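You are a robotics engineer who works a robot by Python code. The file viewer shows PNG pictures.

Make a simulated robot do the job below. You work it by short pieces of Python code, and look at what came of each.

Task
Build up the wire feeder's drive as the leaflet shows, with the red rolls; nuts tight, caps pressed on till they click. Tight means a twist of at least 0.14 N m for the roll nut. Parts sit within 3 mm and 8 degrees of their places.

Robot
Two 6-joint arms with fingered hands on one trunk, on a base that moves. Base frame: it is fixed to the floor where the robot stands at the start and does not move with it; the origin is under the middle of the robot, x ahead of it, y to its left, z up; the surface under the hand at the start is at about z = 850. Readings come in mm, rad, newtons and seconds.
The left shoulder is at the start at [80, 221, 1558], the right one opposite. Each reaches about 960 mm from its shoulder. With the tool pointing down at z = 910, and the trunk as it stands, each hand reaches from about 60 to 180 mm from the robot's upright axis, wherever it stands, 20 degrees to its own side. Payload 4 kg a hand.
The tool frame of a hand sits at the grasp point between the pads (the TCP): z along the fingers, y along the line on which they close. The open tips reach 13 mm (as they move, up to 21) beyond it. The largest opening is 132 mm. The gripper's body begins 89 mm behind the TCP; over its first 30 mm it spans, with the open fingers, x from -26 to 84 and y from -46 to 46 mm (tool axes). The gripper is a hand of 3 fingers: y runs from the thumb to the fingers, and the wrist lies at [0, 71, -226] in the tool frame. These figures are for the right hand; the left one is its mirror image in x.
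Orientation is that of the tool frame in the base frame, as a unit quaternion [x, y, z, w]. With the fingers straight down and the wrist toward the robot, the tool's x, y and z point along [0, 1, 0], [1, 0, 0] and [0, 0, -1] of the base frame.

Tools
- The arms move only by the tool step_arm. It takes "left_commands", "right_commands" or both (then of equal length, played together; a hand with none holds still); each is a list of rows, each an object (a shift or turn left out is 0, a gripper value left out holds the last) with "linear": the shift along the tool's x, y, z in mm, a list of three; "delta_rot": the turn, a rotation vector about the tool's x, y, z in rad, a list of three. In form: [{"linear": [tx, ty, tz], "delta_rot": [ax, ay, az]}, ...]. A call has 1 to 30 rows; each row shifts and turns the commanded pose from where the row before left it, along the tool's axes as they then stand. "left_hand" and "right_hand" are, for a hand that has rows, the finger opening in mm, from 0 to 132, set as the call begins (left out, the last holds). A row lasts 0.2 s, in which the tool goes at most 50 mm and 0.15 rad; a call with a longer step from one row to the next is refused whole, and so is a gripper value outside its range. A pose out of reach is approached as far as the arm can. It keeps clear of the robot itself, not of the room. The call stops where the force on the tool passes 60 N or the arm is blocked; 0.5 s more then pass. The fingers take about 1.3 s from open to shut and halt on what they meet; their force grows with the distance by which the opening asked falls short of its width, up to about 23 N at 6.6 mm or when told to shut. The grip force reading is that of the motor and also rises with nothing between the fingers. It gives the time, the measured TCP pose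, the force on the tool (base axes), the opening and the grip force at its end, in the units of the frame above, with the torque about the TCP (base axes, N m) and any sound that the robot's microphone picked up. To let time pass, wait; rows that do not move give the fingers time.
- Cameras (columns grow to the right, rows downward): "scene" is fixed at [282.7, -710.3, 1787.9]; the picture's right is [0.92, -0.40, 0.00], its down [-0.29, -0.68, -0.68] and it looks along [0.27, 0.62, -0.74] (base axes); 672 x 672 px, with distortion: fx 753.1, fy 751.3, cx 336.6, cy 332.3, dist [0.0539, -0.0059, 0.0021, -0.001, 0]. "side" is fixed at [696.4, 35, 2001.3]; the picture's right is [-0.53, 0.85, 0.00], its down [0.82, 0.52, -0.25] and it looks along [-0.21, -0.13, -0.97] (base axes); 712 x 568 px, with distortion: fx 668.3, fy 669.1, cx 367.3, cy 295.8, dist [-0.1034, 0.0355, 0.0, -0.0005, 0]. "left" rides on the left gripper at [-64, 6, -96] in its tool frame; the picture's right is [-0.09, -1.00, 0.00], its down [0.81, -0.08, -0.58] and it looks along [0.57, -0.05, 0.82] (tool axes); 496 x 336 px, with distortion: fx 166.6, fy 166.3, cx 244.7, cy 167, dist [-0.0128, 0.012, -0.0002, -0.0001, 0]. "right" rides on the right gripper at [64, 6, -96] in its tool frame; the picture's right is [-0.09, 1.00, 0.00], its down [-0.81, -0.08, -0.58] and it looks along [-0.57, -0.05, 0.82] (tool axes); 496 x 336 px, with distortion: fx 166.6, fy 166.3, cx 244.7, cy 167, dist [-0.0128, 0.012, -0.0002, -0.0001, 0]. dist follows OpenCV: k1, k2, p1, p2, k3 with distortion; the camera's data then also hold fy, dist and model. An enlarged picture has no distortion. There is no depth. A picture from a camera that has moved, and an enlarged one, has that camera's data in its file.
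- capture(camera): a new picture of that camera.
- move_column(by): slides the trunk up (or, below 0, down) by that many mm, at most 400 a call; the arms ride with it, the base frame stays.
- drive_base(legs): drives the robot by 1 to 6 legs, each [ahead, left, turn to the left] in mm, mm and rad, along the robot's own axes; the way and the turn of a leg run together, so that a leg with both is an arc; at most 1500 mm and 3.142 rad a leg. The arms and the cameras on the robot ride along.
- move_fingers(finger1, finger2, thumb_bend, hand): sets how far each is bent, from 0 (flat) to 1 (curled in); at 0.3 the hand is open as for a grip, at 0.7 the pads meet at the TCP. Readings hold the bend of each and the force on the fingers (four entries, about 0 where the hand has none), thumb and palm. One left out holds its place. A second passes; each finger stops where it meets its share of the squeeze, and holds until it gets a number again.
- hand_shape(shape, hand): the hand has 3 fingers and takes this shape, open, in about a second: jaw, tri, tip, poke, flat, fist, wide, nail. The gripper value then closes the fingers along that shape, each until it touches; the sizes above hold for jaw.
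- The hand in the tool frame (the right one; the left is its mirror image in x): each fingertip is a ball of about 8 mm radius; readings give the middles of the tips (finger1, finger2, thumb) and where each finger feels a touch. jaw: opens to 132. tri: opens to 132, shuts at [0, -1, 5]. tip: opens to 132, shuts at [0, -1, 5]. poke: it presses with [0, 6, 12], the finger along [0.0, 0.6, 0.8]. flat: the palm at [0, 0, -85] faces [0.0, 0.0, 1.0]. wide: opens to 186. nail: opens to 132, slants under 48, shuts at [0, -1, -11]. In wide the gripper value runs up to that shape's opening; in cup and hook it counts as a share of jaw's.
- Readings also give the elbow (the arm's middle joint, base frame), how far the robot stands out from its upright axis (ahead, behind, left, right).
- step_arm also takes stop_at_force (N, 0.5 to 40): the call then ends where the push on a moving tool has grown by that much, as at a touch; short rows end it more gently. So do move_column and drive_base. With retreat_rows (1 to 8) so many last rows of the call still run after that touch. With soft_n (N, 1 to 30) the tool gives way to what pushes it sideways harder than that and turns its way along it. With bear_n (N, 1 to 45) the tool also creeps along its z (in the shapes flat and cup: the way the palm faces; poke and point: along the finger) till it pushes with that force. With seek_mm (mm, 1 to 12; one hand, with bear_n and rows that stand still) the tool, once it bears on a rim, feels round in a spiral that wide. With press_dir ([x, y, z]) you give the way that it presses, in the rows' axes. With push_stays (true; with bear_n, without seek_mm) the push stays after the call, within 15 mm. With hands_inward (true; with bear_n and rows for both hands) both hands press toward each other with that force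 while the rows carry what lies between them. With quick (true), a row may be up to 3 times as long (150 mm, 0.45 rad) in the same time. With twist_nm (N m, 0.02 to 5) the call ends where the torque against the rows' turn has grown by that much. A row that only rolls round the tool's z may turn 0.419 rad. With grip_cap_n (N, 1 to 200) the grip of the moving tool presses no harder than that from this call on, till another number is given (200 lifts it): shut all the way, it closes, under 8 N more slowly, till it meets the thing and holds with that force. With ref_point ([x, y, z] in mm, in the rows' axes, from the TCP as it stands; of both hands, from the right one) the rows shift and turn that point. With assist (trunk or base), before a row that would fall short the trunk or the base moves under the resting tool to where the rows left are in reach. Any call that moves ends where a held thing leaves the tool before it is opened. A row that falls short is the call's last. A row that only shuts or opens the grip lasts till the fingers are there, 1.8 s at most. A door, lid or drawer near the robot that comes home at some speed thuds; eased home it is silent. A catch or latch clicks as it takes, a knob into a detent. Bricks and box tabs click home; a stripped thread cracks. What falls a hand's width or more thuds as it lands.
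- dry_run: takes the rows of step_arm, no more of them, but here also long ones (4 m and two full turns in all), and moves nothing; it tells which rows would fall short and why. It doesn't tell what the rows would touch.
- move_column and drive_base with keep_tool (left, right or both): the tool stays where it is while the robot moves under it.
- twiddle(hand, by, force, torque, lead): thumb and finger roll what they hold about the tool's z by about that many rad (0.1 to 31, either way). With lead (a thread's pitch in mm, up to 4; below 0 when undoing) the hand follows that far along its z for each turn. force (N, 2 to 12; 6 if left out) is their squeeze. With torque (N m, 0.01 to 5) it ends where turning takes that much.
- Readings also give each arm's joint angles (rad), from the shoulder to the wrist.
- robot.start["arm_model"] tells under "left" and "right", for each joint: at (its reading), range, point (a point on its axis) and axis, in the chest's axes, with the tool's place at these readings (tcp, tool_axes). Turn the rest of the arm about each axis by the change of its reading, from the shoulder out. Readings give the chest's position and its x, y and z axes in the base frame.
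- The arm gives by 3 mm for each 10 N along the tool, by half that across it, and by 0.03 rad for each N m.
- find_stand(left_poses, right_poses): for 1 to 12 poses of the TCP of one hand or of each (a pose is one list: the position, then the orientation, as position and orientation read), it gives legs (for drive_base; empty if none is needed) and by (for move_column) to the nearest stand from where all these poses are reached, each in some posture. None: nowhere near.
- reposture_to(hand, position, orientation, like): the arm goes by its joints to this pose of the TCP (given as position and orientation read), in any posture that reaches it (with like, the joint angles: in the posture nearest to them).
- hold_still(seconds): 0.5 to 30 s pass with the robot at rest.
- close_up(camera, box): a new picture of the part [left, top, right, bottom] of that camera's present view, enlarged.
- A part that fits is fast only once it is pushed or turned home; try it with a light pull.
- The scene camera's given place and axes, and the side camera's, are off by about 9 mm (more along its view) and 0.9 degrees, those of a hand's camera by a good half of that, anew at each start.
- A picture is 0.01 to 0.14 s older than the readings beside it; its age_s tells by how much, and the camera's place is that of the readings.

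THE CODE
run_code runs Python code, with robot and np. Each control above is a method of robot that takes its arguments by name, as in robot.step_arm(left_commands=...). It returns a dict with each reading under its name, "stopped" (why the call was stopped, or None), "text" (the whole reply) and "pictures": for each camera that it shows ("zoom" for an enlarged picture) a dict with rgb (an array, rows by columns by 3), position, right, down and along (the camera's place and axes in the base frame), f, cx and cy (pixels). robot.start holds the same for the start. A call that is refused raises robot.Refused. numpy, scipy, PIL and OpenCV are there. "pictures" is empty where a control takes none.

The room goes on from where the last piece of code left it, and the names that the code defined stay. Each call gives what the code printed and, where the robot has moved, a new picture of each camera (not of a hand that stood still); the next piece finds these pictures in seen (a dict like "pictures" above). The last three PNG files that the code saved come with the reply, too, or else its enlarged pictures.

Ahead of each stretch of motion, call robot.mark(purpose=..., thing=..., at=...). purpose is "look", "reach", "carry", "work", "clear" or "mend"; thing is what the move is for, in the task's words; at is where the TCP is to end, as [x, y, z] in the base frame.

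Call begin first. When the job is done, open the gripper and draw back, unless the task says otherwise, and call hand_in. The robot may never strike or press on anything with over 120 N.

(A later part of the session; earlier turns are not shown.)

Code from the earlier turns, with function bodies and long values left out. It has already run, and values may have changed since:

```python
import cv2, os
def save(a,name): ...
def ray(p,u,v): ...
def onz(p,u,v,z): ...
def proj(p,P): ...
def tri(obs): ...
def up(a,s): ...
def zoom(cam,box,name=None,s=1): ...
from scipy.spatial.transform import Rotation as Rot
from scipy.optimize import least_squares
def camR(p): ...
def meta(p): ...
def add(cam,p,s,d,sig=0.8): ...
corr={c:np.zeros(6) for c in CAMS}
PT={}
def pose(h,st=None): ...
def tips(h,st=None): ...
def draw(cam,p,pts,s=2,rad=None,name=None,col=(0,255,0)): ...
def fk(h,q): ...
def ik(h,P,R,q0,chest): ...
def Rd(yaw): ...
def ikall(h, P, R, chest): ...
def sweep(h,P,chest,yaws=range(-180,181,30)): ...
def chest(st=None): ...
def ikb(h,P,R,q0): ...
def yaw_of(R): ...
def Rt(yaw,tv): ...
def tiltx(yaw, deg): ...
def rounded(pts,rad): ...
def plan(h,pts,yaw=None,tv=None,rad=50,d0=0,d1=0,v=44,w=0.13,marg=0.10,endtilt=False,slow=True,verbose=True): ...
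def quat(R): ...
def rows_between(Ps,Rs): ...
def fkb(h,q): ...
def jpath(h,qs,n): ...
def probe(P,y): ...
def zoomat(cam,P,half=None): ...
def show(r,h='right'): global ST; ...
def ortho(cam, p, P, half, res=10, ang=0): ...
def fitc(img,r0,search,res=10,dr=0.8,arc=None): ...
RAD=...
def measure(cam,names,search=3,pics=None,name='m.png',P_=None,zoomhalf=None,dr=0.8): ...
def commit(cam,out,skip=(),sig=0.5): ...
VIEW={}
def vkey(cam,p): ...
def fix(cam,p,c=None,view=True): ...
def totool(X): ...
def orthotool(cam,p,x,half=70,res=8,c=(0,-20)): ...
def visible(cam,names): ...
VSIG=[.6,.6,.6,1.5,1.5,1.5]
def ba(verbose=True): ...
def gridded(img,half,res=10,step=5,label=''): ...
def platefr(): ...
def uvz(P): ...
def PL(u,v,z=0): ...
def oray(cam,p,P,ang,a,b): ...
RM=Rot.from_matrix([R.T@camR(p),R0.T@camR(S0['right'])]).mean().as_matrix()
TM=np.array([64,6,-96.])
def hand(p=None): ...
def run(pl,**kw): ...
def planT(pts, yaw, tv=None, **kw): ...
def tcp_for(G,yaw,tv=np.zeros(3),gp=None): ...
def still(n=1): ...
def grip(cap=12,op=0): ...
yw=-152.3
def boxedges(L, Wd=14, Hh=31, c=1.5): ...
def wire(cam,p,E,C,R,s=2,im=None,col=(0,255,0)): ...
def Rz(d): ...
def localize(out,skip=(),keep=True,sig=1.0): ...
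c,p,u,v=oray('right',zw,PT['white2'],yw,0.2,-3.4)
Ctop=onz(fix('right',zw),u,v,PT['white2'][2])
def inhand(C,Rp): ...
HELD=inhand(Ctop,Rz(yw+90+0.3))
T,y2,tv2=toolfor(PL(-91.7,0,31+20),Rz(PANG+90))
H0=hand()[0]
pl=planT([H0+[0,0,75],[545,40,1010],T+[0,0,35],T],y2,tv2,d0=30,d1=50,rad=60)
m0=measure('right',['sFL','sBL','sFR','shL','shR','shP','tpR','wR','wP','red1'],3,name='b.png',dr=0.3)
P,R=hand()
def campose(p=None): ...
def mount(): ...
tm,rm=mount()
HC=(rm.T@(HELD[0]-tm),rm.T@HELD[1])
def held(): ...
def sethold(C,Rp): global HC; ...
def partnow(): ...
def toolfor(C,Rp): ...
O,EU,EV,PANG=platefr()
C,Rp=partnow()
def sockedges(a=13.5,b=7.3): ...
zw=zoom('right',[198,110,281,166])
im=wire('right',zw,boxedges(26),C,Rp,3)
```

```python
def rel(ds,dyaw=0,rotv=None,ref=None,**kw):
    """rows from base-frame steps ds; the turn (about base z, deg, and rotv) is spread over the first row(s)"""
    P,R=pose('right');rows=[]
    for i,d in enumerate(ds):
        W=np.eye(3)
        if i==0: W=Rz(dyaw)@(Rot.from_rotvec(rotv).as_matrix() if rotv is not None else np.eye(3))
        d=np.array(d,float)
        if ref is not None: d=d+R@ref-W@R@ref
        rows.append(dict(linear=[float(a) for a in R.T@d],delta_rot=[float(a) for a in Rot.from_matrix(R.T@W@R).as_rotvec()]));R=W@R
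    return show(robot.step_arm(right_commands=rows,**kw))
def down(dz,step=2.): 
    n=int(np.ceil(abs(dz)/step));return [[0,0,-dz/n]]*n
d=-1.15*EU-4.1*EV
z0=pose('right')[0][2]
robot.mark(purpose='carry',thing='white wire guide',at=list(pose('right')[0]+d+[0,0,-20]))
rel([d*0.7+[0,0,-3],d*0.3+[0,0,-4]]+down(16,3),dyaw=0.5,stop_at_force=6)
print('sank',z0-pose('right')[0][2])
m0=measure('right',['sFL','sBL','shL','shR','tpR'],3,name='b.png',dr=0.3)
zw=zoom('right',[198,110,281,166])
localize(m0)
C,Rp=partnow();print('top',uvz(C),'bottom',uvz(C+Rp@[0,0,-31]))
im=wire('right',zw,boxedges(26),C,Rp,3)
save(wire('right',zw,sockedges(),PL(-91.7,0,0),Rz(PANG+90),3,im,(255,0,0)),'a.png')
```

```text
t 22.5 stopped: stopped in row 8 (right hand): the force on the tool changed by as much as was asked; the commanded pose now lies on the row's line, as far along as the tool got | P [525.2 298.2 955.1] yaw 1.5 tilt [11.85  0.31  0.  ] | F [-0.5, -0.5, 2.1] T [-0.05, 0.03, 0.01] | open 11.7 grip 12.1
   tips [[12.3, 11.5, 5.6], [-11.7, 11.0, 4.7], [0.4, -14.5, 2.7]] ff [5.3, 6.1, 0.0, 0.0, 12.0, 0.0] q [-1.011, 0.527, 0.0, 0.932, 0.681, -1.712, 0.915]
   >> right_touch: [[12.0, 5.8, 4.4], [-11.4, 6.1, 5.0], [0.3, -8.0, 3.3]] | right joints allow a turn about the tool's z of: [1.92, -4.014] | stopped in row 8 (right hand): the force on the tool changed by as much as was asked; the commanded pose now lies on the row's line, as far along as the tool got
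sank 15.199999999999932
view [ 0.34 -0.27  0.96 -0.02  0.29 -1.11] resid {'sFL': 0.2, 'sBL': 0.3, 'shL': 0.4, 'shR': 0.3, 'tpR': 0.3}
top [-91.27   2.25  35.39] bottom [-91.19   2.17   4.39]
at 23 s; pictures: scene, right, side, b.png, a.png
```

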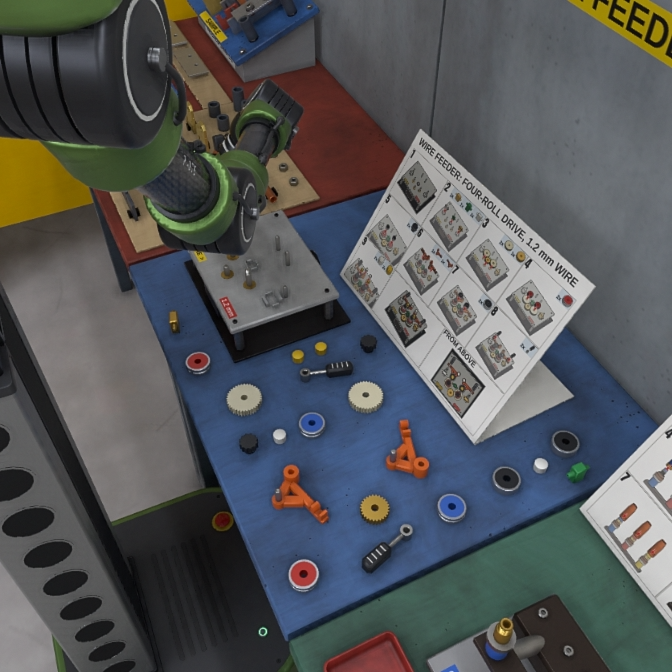

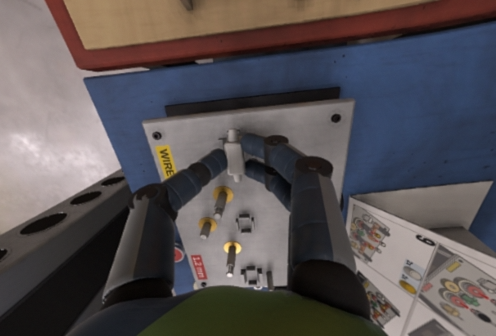

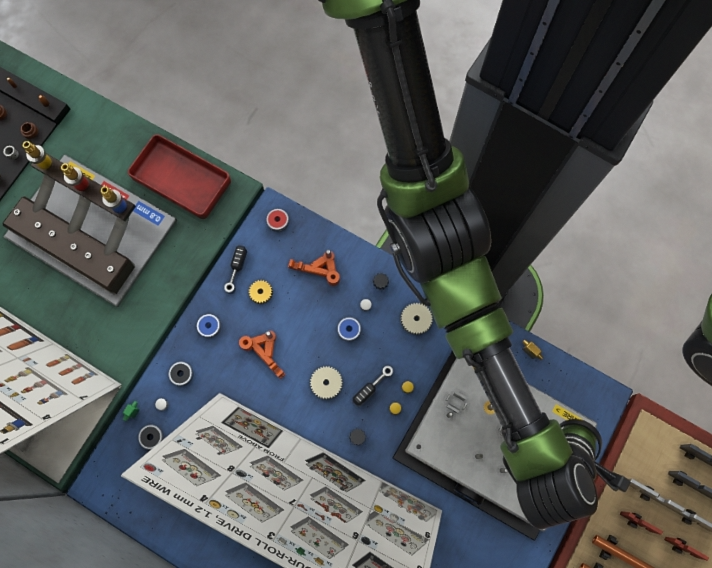

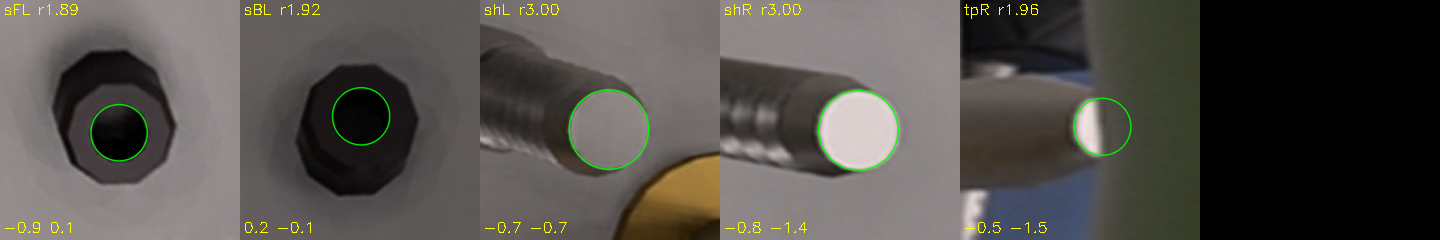

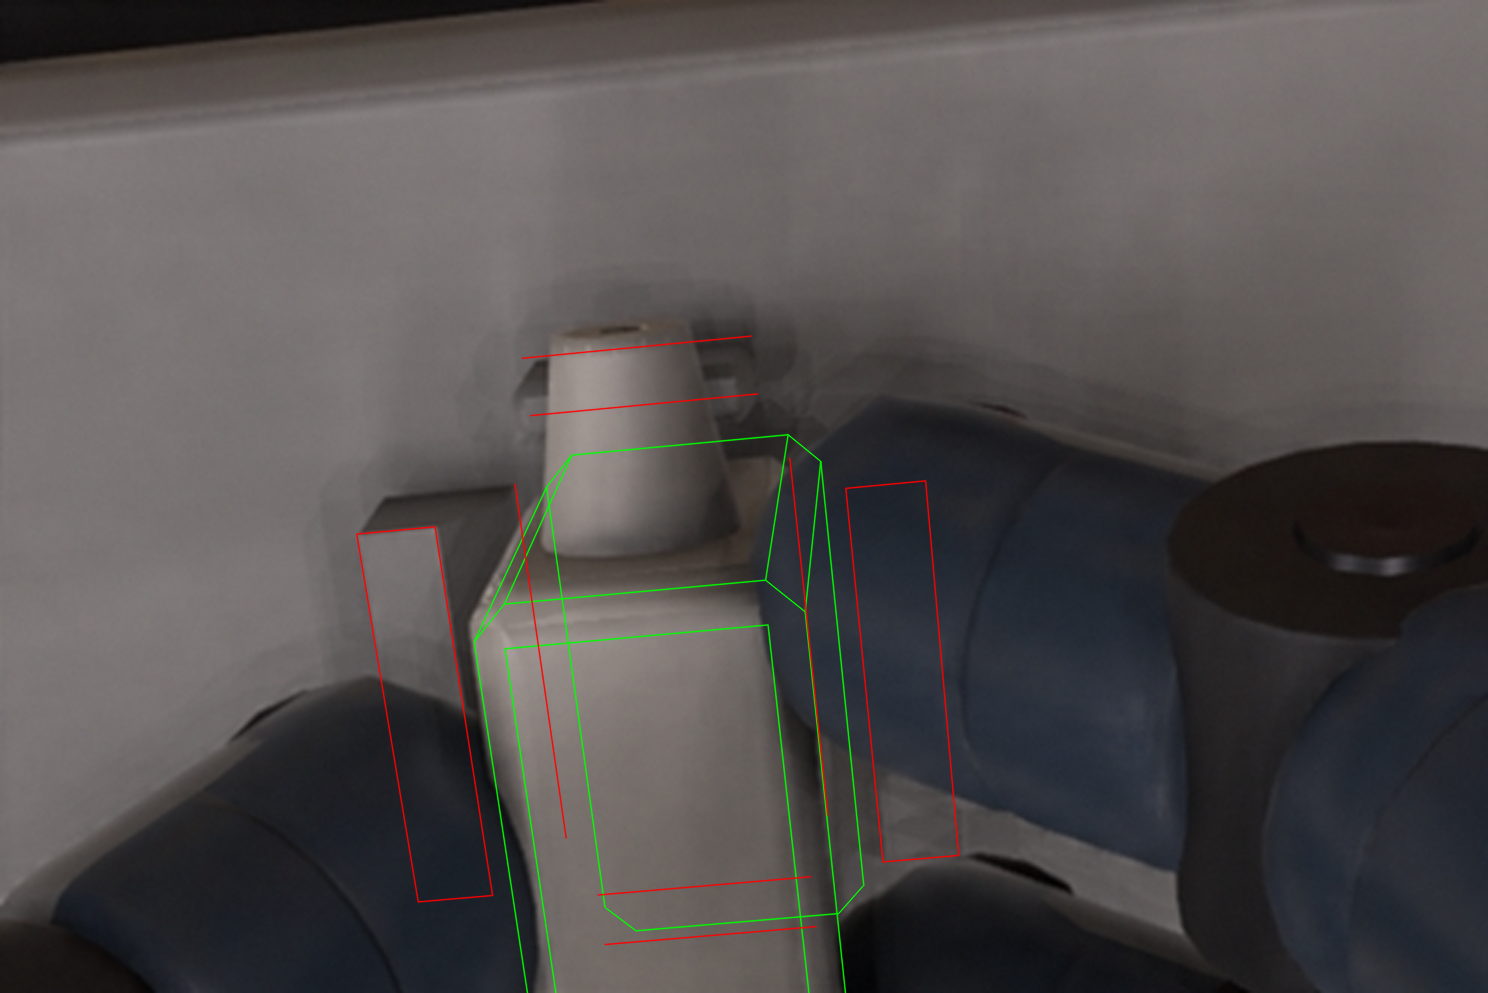

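```python
robot.mark(purpose='work',thing='white wire guide',at=list(pose('right')[0]+[-1.5,0,-4.5]))
z0=pose('right')[0][2]
rel([-1.8*EV+[0,0,1.5]]+down(9,1.5),rotv=np.radians(3.3)*EV,ref=held()[0],stop_at_force=6)
print('sank',z0-pose('right')[0][2])
m0=measure('right',['sFL','sBL','shL','shR'],3,name='b.png',dr=0.3)
zw=zoom('right',[198,110,281,166])
localize(m0,keep=False)
C,Rp=partnow();print('top',uvz(C),'bottom',uvz(C+Rp@[0,0,-31]))
im=wire('right',zw,boxedges(26),PL(-91.7,0,31),Rz(PANG+90),3)
save(wire('right',zw,sockedges(),PL(-91.7,0,0),Rz(PANG+90),3,im,(255,0,0)),'a.png')
```

```text
t 24.2 stopped: None | P [523.6 297.1 949.2] yaw 1.6 tilt [14.95  0.21  0.  ] | F [0.4, -0.1, 3.1] T [0.01, 0.0, -0.01] | open 11.6 grip 12.2
   tips [[12.3, 11.5, 5.6], [-11.7, 11.0, 4.7], [0.4, -14.5, 2.7]] ff [5.2, 6.1, 0.0, 0.0, 11.2, 0.1] q [-1.002, 0.487, 0.0, 0.97, 0.7, -1.679, 0.873]
   >> right_touch: [[12.5, 6.3, 5.8], [-11.3, 5.4, 5.0], [-0.9, -8.6, 3.4]] | right joints allow a turn about the tool's z of: [1.92, -4.014]
sank 5.899999999999977
view [ 0.55  1.13 -0.36 -2.43  0.54  1.29] resid {'sFL': 0.8, 'sBL': 0.7, 'shL': 1.7, 'shR': 19.1}
top [-90.79   0.04  29.13] bottom [-92.37   0.17  -1.83]
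at 24 s; pictures: scene, right, side, b.png, a.png
```

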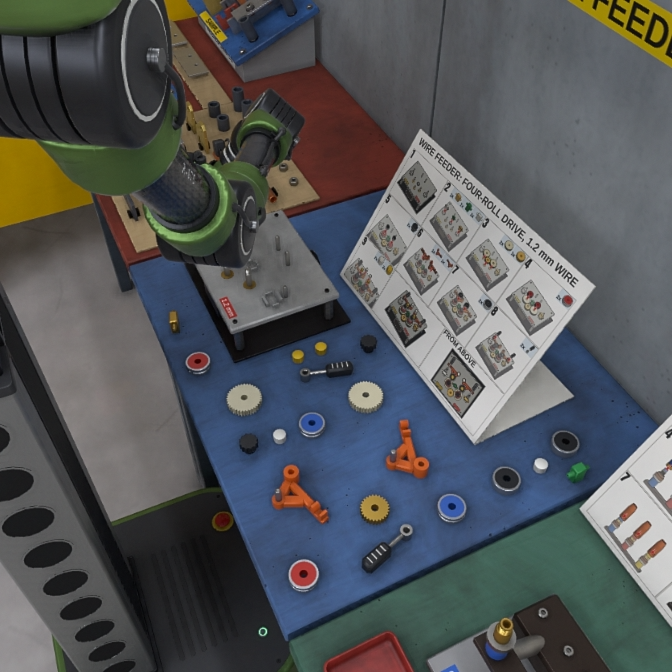

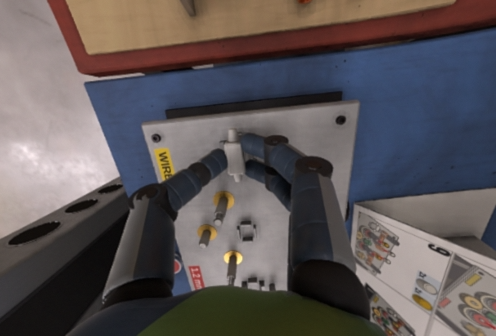

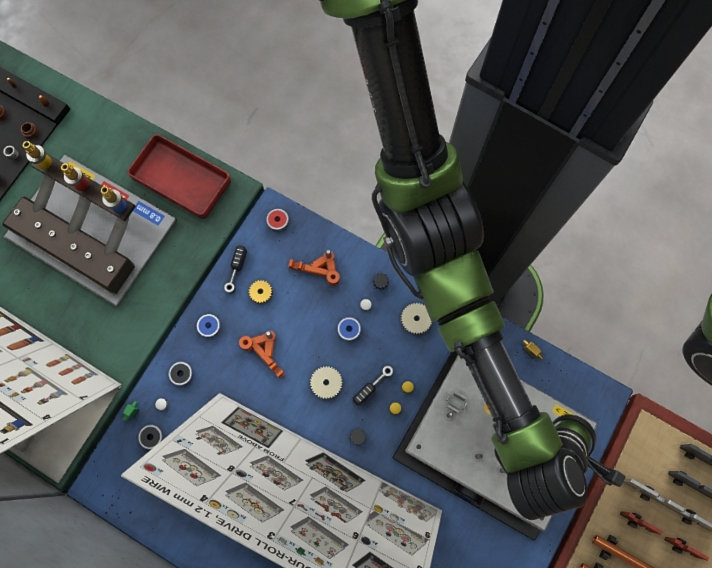

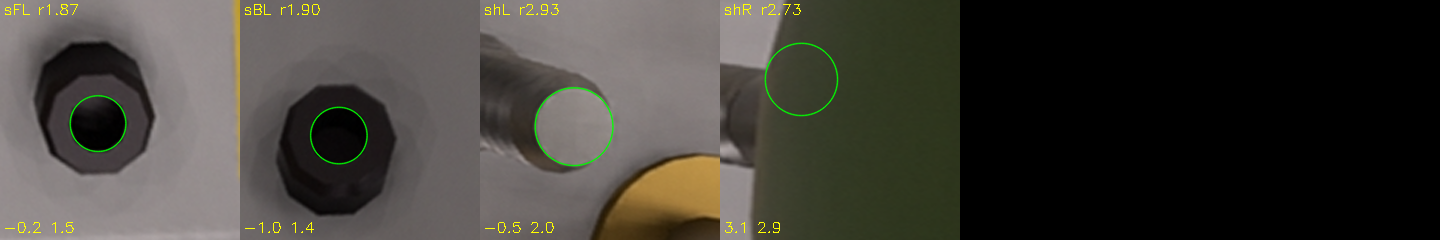

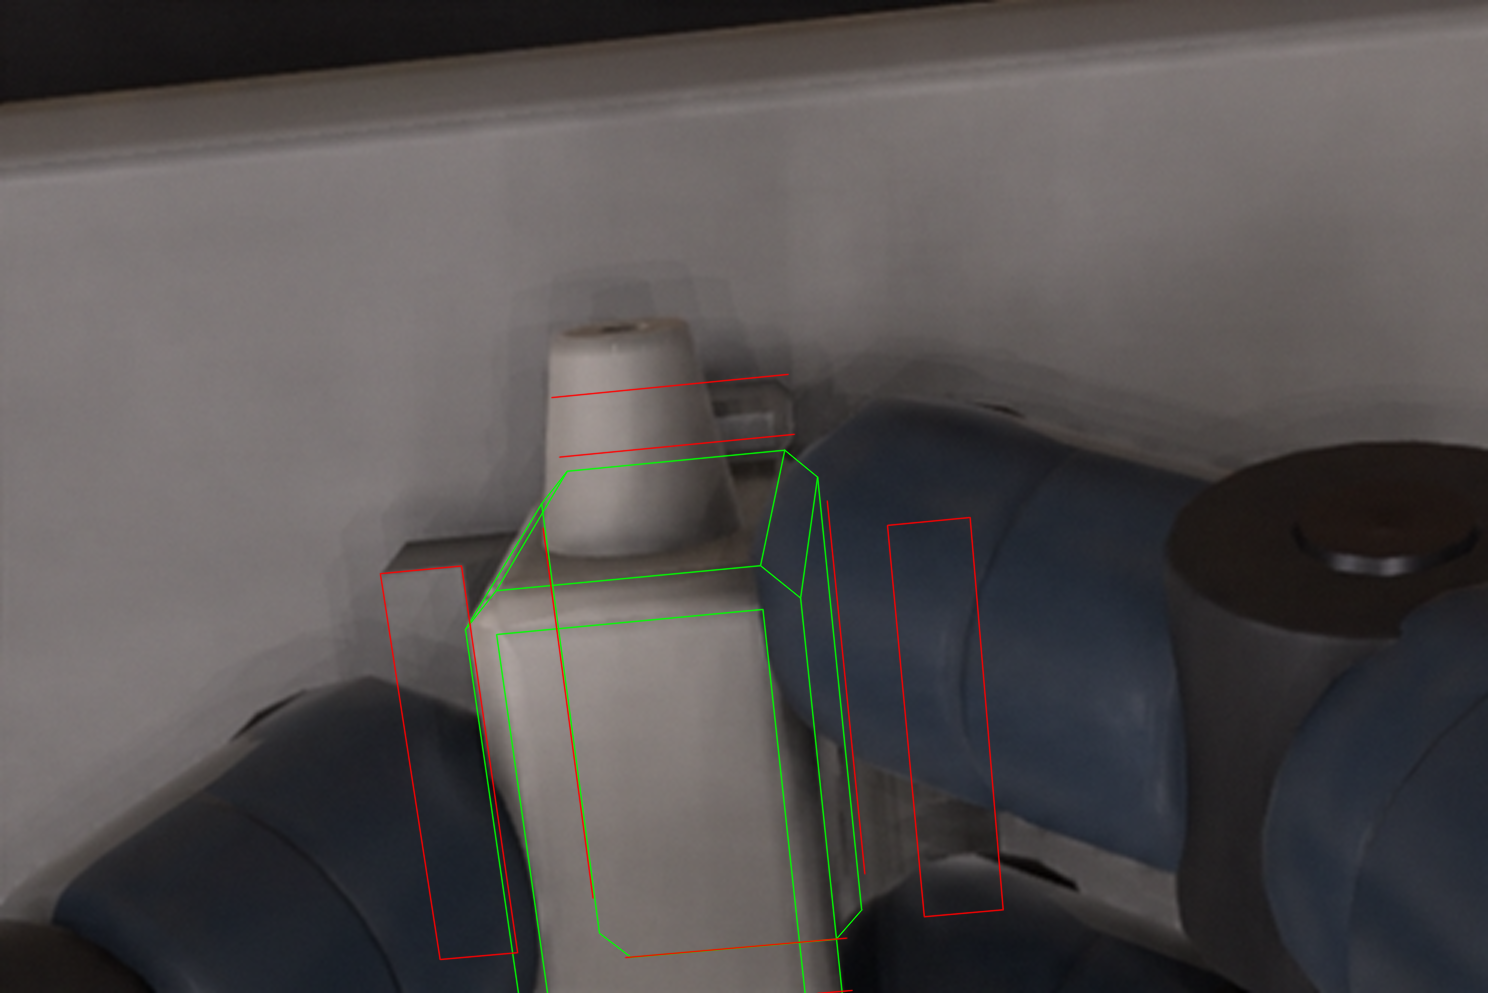

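```python
robot.mark(purpose='work',thing='white wire guide',at=list(pose('right')[0]+[0,0,-1]))
rel(down(3,1.5),stop_at_force=8)
robot.mark(purpose='clear',thing='white wire guide',at=list(pose('right')[0]+[0,0,40]))
show(robot.step_arm(right_commands=still(1),right_hand=21))
yw=-13;tv=tiltx(yw,12);T=tcp_for(PT['brass']+[0,0,-6],yw,tv)
H0=hand()[0]
pl=planT([H0+[0,0,50],T+[0,0,115],T+[0,0,60]],yw,tv,d0=30,d1=30,rad=40)
robot.mark(purpose='reach',thing='brass wire guide',at=list(T))
run(pl)
print(hand()[0],T)
p=zoomat('side',PL(-91.7,0,20));save(wire('side',p,boxedges(26),PL(-91.7,0,31),Rz(PANG+90),2),'a.png')
```

```text
t 24.9 stopped: None | P [523.4 297.2 948.7] yaw 1.7 tilt [15.12  0.06  0.  ] | F [0.2, -1.0, 7.7] T [-0.02, 0.01, 0.04] | open 11.7 grip 11.6
   tips [[12.2, 11.0, 5.3], [-11.7, 11.0, 4.7], [0.4, -14.5, 2.7]] ff [5.8, 7.0, 0.0, 0.0, 11.9, 0.0] q [-1.004, 0.487, 0.0, 0.967, 0.7, -1.676, 0.871]
   >> right_touch: [[12.9, 6.2, 5.1], [-11.8, 6.5, 5.1], [-0.6, -8.2, 2.7]] | right joints allow a turn about the tool's z of: [1.92, -4.014]
t 26.6 stopped: None | P [524.4 298.7 948. ] yaw 1.6 tilt [15.03  0.13  0.  ] | F [0.7, 0.2, -0.5] T [-0.01, 0.01, 0.02] | open 20.5 grip 0.0
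   tips [[12.3, 17.8, 4.9], [-11.9, 17.6, 4.6], [0.6, -19.4, 4.0]] ff [0.1, 0.1, 0.0, 0.0, 0.0, 0.0] q [-1.004, 0.487, 0.0, 0.969, 0.7, -1.677, 0.873]
   >> right joints allow a turn about the tool's z of: [1.92, -4.014]
plan right: 9 rows, L 267, tilt max 0 deg, worst margin (np.float64(0.21), 5, 2), ik err 0.0, q end [-1.2  -0.04  0.    1.66  0.72 -1.54  1.36]
t 29.0 stopped: None | P [375.7 183.4 937.1] yaw -12.8 tilt [11.98 -2.49  0.  ] | F [-0.7, 1.4, -0.5] T [-0.01, 0.02, 0.04] | open 19.8 grip 0.2
   tips [[12.3, 17.8, 4.9], [-11.9, 17.6, 4.6], [0.6, -19.4, 4.0]] ff [0.0, 0.0, 0.1, 0.0, 0.1, 0.0] q [-1.197, -0.044, 0.0, 1.653, 0.724, -1.534, 1.344]
   >> right joints allow a turn about the tool's z of: [1.396, -0.873]
[374.2  182.89 936.58] [374.85 183.92 880.73]
at 29 s; pictures: scene, right, side, a.png
```

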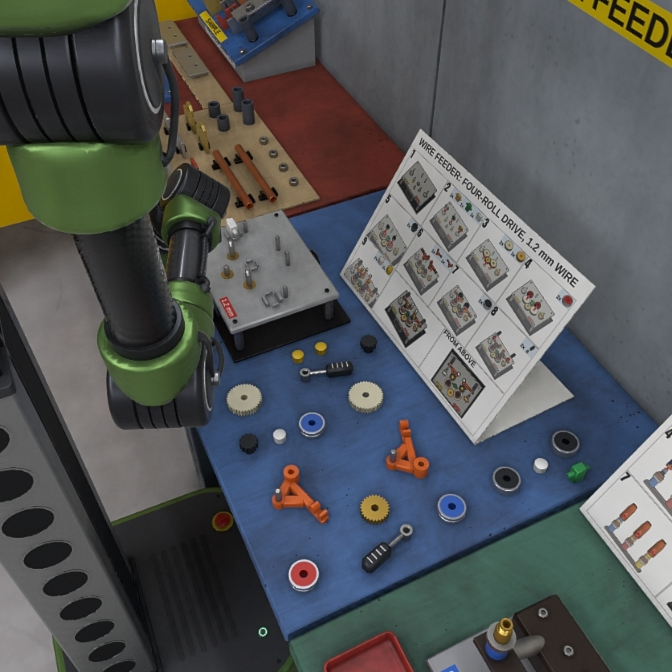

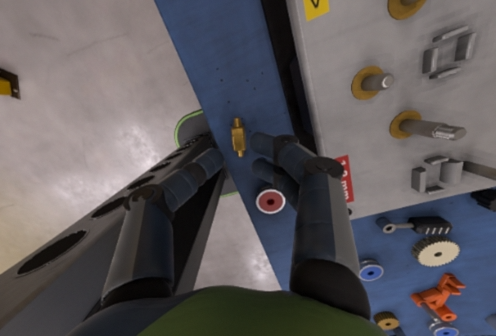

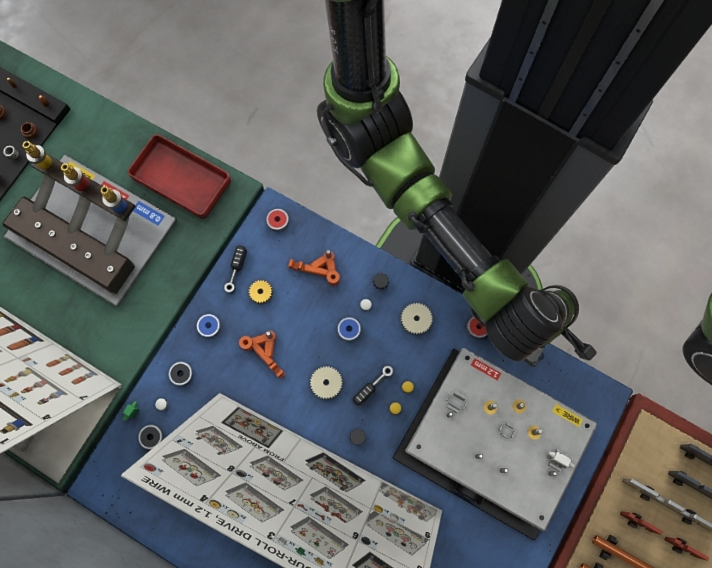

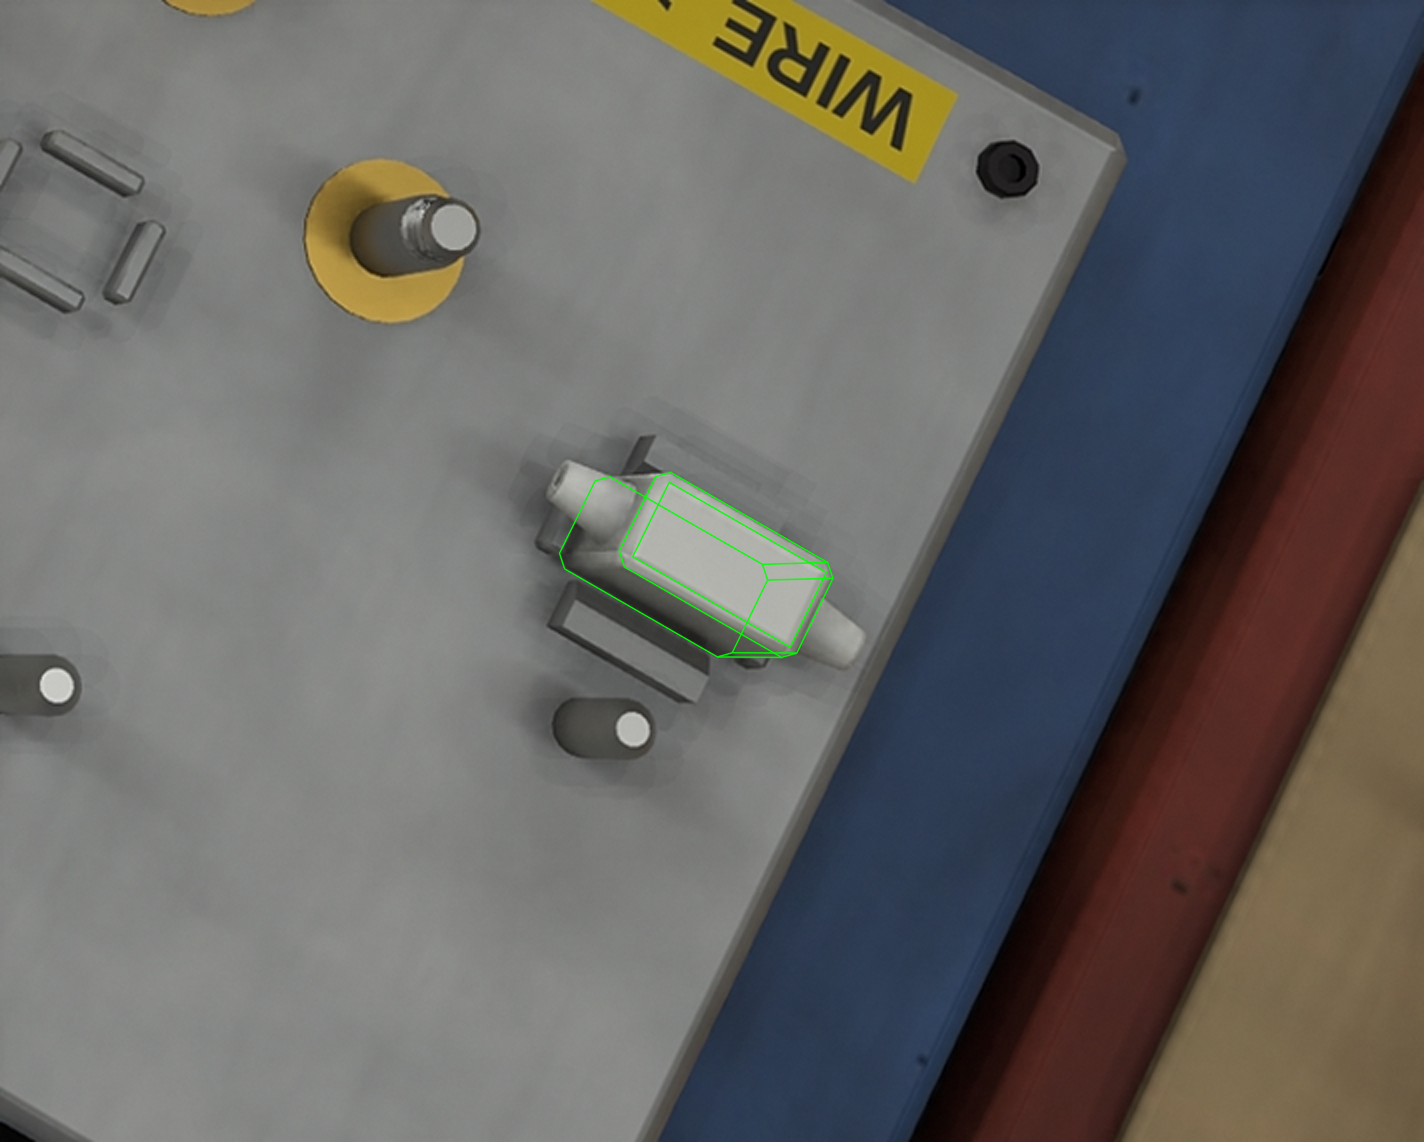

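```python
m0=measure('right',['red1','shR','shP','eye1','g2','blue1'],3,name='b.png',dr=0.3)
localize(m0,skip=['shP'])
zw=zoomat('right',PT['brass'])
save(np.hstack([wire('right',zw,boxedges(26,Hh=30),PT['brass'],Rz(yw+90),2)[:662],cv2.resize(gridded(ortho('right',zw,PT['brass'],22,15,yw),22,15),(662,662))]),'a.png')
print(hand()[0],T,PT['brass'])
```

```text
view [ 1.57  0.76 -1.01  0.95  0.3  -0.95] resid {'red1': 0.5, 'shR': 0.3, 'eye1': 0.5, 'g2': 0.2, 'blue1': 0.2}
[375.69 182.2  937.73] [374.85 183.92 880.73] [374.28 185.01 882.33]
at 29 s; pictures: b.png, a.png
```

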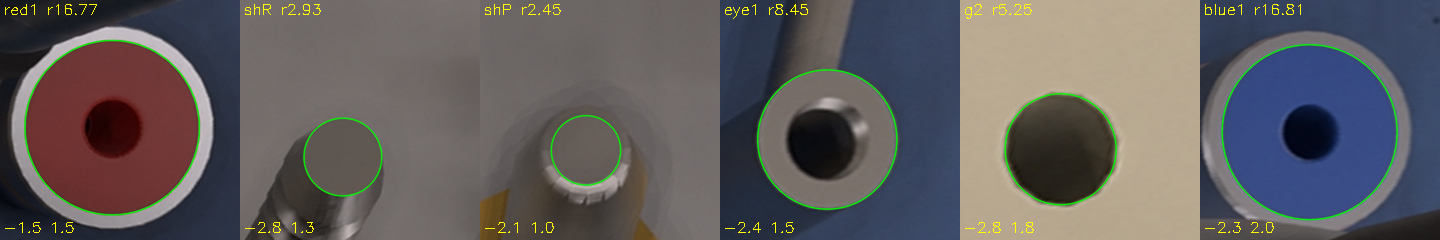

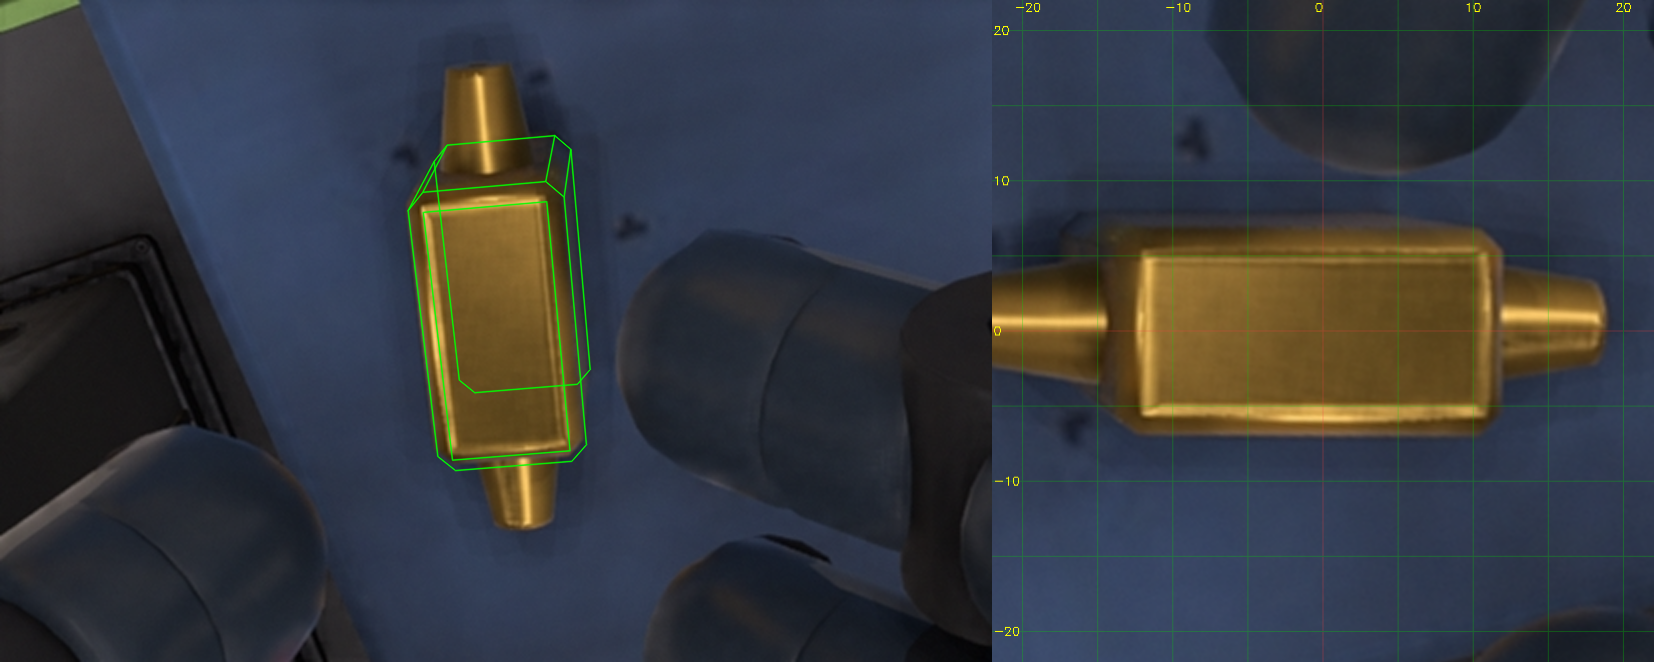

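```python
GP=np.array([0,-0.6,4.5])
PT['brass']=PT['brass']+0.5*Rd(yw)[:,0]
T=tcp_for(PT['brass']+[0,0,-6],yw,tv)
robot.mark(purpose='reach',thing='brass wire guide',at=list(T))
run(planT([T+[0,0,25],T],yw,tv,d1=20,v=20),right_hand=30)
m0=measure('right',['red1','eye1','g2','blue1','g1'],3,name='b.png',dr=0.3,zoomhalf=50)
zw=zoomat('right',PT['brass'])
save(np.hstack([wire('right',zw,boxedges(26,Hh=30),PT['brass'],Rz(yw+90),2)[:662],cv2.resize(gridded(ortho('right',zw,PT['brass'],22,15,yw),22,15),(662,662))]),'a.png')
print(hand()[0],T)
```

```text
plan right: 4 rows, L 57, tilt max 0 deg, worst margin (np.float64(0.5), 5, 0), ik err 0.0, q end [-1.19 -0.01  0.    1.45  0.73 -1.41  1.23]
t 30.3 stopped: None | P [375.4 186.9 880. ] yaw -12.9 tilt [11.81 -2.48  0.  ] | F [-0.2, -1.0, 0.4] T [0.03, -0.02, 0.01] | open 29.7 grip 0.0
   tips [[12.1, 22.9, 4.3], [-12.1, 23.0, 5.1], [-0.1, -24.3, 3.3]] ff [0.0, 0.1, 0.0, 0.1, 0.0, 0.0] q [-1.201, -0.014, 0.0, 1.454, 0.735, -1.407, 1.236]
   >> right joints allow a turn about the tool's z of: [1.396, -4.538]
[375.1  184.81 881.51] [374.77 184.45 880.73]
at 30 s; pictures: scene, right, side, b.png, a.png
```

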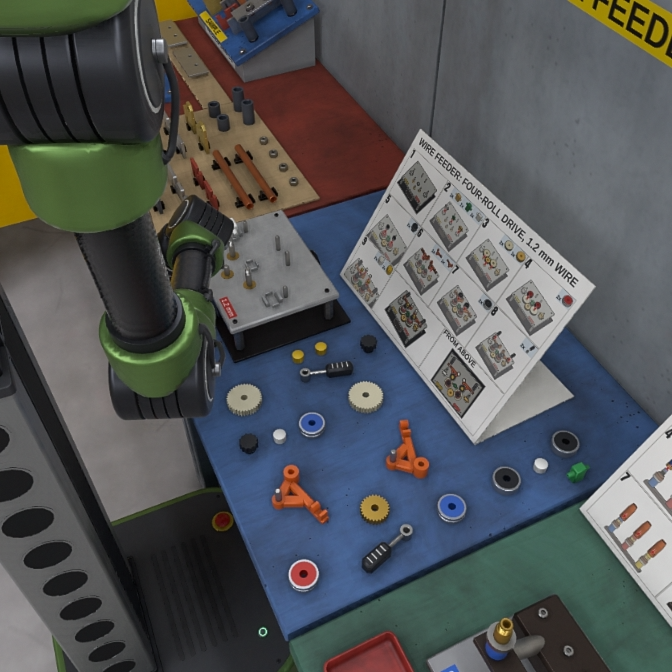

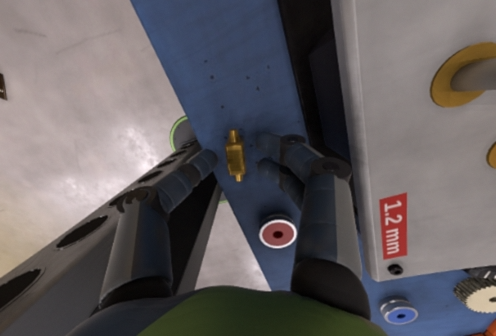

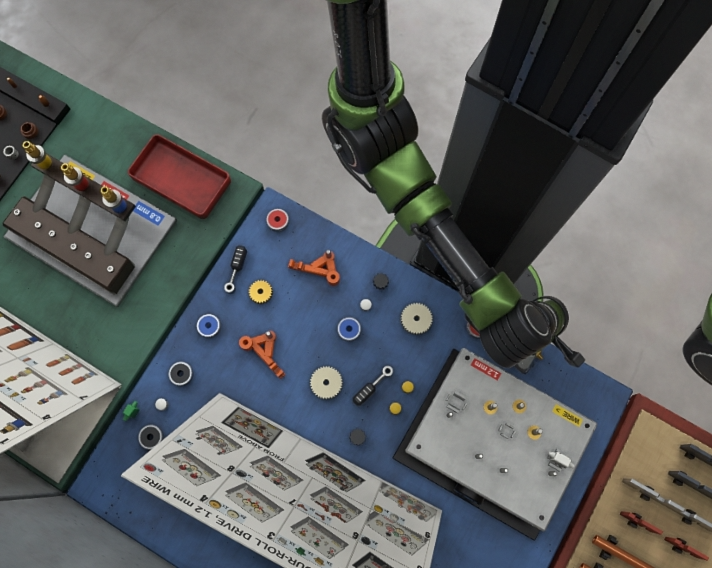

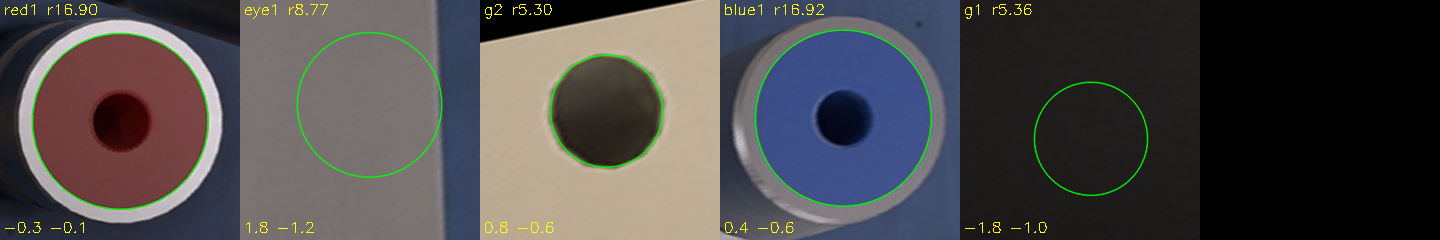

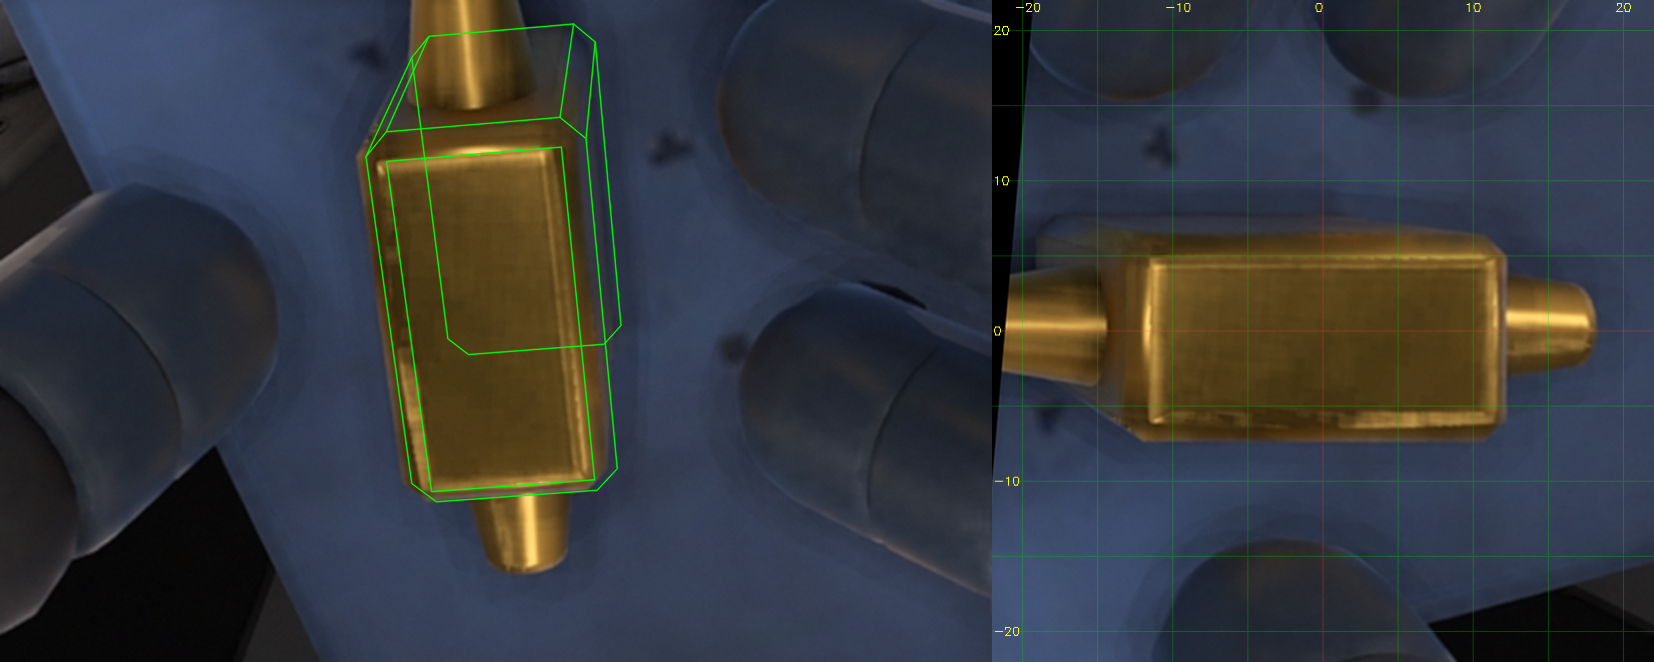

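```python
localize(m0,skip=['eye1','g1'])
grip(12)
m0=measure('right',['red1','g2','blue1'],3,name=None,dr=0.3,zoomhalf=50);localize(m0,keep=False)
zg=zoom('right',[198,122,281,178])
P,R=hand();Cb=PT['brass'].copy();Cb+=R[:,1]*(-1.4-(R.T@(Cb-P))[1])
sethold(Cb,Rz(yw+90))
save(np.hstack([wire('right',zg,boxedges(26,Hh=30),Cb,Rz(yw+90),2)[:662],cv2.resize(gridded(ortho('right',zg,Cb,22,15,yw),22,15),(662,662))]),'b.png')
T,y2,tv2=toolfor(PL(91.7,0,30+18),Rz(PANG+90));print(T,y2,np.degrees(tv2))
H0=hand()[0]
pl=planT([H0+[0,0,110],T+[0,0,22],T],y2,tv2,d0=50,d1=30,rad=40,marg=0.03)
robot.mark(purpose='carry',thing='brass wire guide',at=list(T))
run(pl)
```

```text
view [ 0.42  0.11  0.42  0.14 -0.69  0.55] resid {'red1': 0.4, 'g2': 0.3, 'blue1': 0.1}
t 31.8 stopped: None | P [375.5 186.5 879.6] yaw -12.9 tilt [11.81 -2.48  0.  ] | F [0.1, -1.1, 0.0] T [0.01, 0.01, 0.05] | open 10.3 grip 12.1
   tips [[11.7, 13.6, 5.2], [-11.6, 14.0, 4.7], [0.0, -11.8, 3.7]] ff [5.9, 5.6, 0.0, 0.1, 11.5, 0.1] q [-1.201, -0.014, 0.0, 1.454, 0.735, -1.405, 1.234]
   >> right_touch: [[12.3, 8.5, 4.4], [-10.8, 8.2, 4.6], [-0.1, -6.6, 3.7]] | right joints allow a turn about the tool's z of: [1.396, -4.538]
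view [ 0.41  0.07  0.47  0.32 -0.75  0.51] resid {'red1': 0.4, 'g2': 0.3, 'blue1': 0.1}
[529.94 113.52 968.32] 2.1656367375540717 [12.    0.63  0.  ]
plan right: 9 rows, L 280, tilt max 5 deg, worst margin (np.float64(-0.06), 5, 7), ik err 0.0, q end [-0.76  0.1   0.    1.58  0.66 -2.04  0.84]
Traceback (most recent call last):
  File "code34", line 13, in <module>
    run(pl)
    ~~~^^^^
  File "code22", line 26, in run
    if 'short' in t: raise Exception(t)
                     ^^^^^^^^^^^^^^^^^^
Exception: right hand would fall short: row 7 (row 7: joint 5 at its end (1 is at the shoulder); short by 12.0 mm and 0.035 rad; no clear posture reaches the last pose from here; it does with the base 100.0 mm ahead and 0.0 to the left; it does with the tool turned by [0.262, 0.017, 0.0] rad about the base axes; with assist the robot looks for a place from which the rows are in reach)
at 32 s; pictures: scene, right, side, b.png
```

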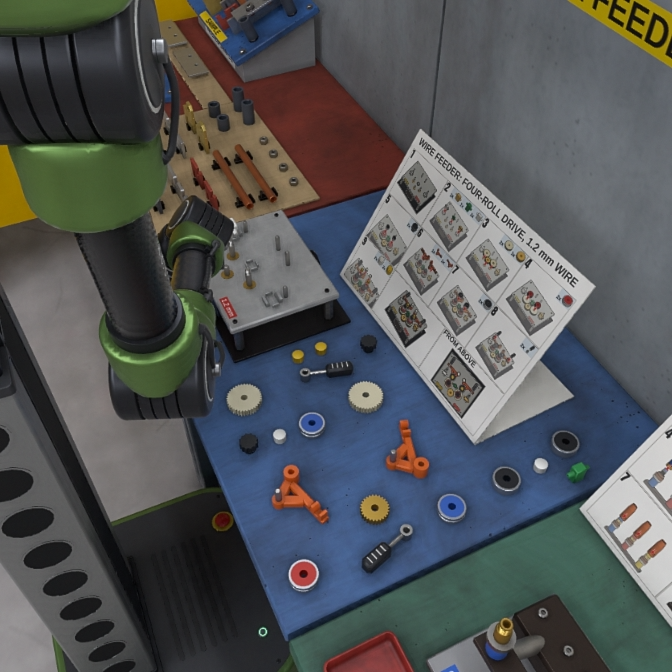

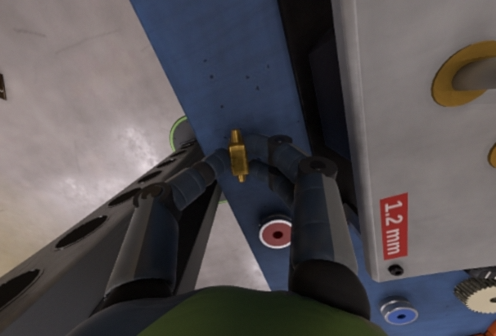

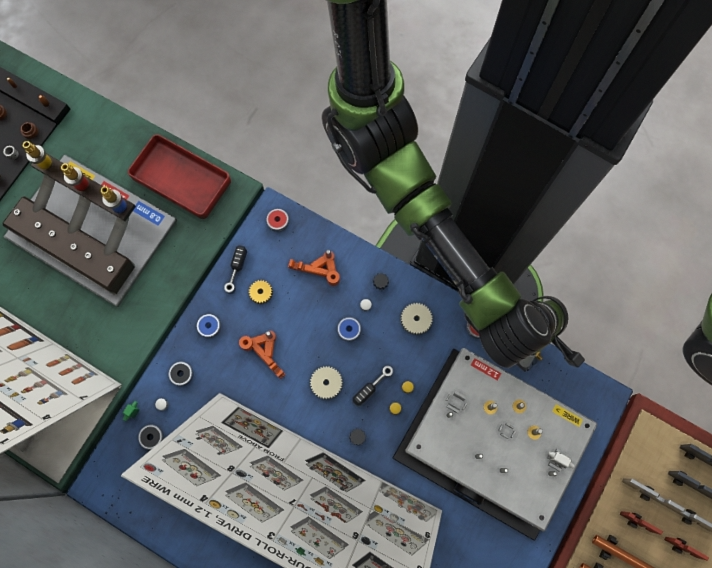

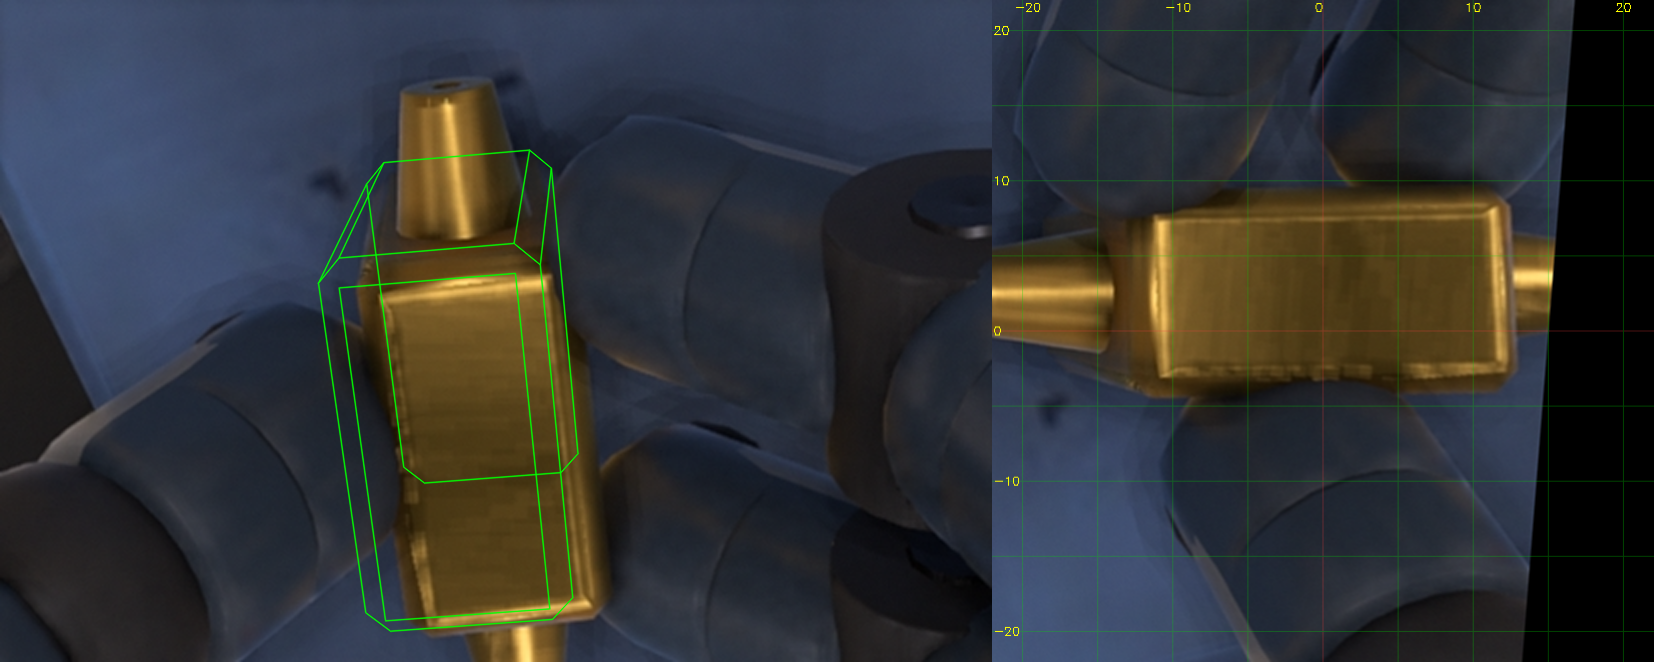

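```python
ims=[zoom('right',[198,122,281,178])['rgb'].astype(float) for _ in range(4)]
a=np.mean(ims,0);g=(255*(a/255)**0.55).clip(0,255).astype(np.uint8)
rb=((a[...,0]-a[...,2])/(a.sum(-1)+20)*500+128).clip(0,255).astype(np.uint8)
save(np.hstack([up(g[:,140:340],4),up(np.dstack([rb]*3)[:,140:340],4)]),'a.png')
for dz in (0,25):
  for tu in (0,5):
    for z in (968,950):
        Rr=Rot.from_rotvec(np.radians(tu)*EU).as_matrix()@Rt(2,tiltx(2,12))
        b=ikall('right',[530,113.5,z],Rr,chest()[0]+[0,0,dz]);print(dz,tu,z,b[1].round(3),(Rr@[0,71,-226]).round())
```

```text
0 0 968 -0.039 [ 73. -44. 221.]
0 0 950 0.002 [ 73. -44. 221.]
0 5 968 0.009 [ 53. -45. 226.]
0 5 950 0.052 [ 53. -45. 226.]
25 0 968 0.019 [ 73. -44. 221.]
25 0 950 0.062 [ 73. -44. 221.]
25 5 968 0.07 [ 53. -45. 226.]
25 5 950 0.114 [ 53. -45. 226.]
at 32 s; pictures: a.png
```

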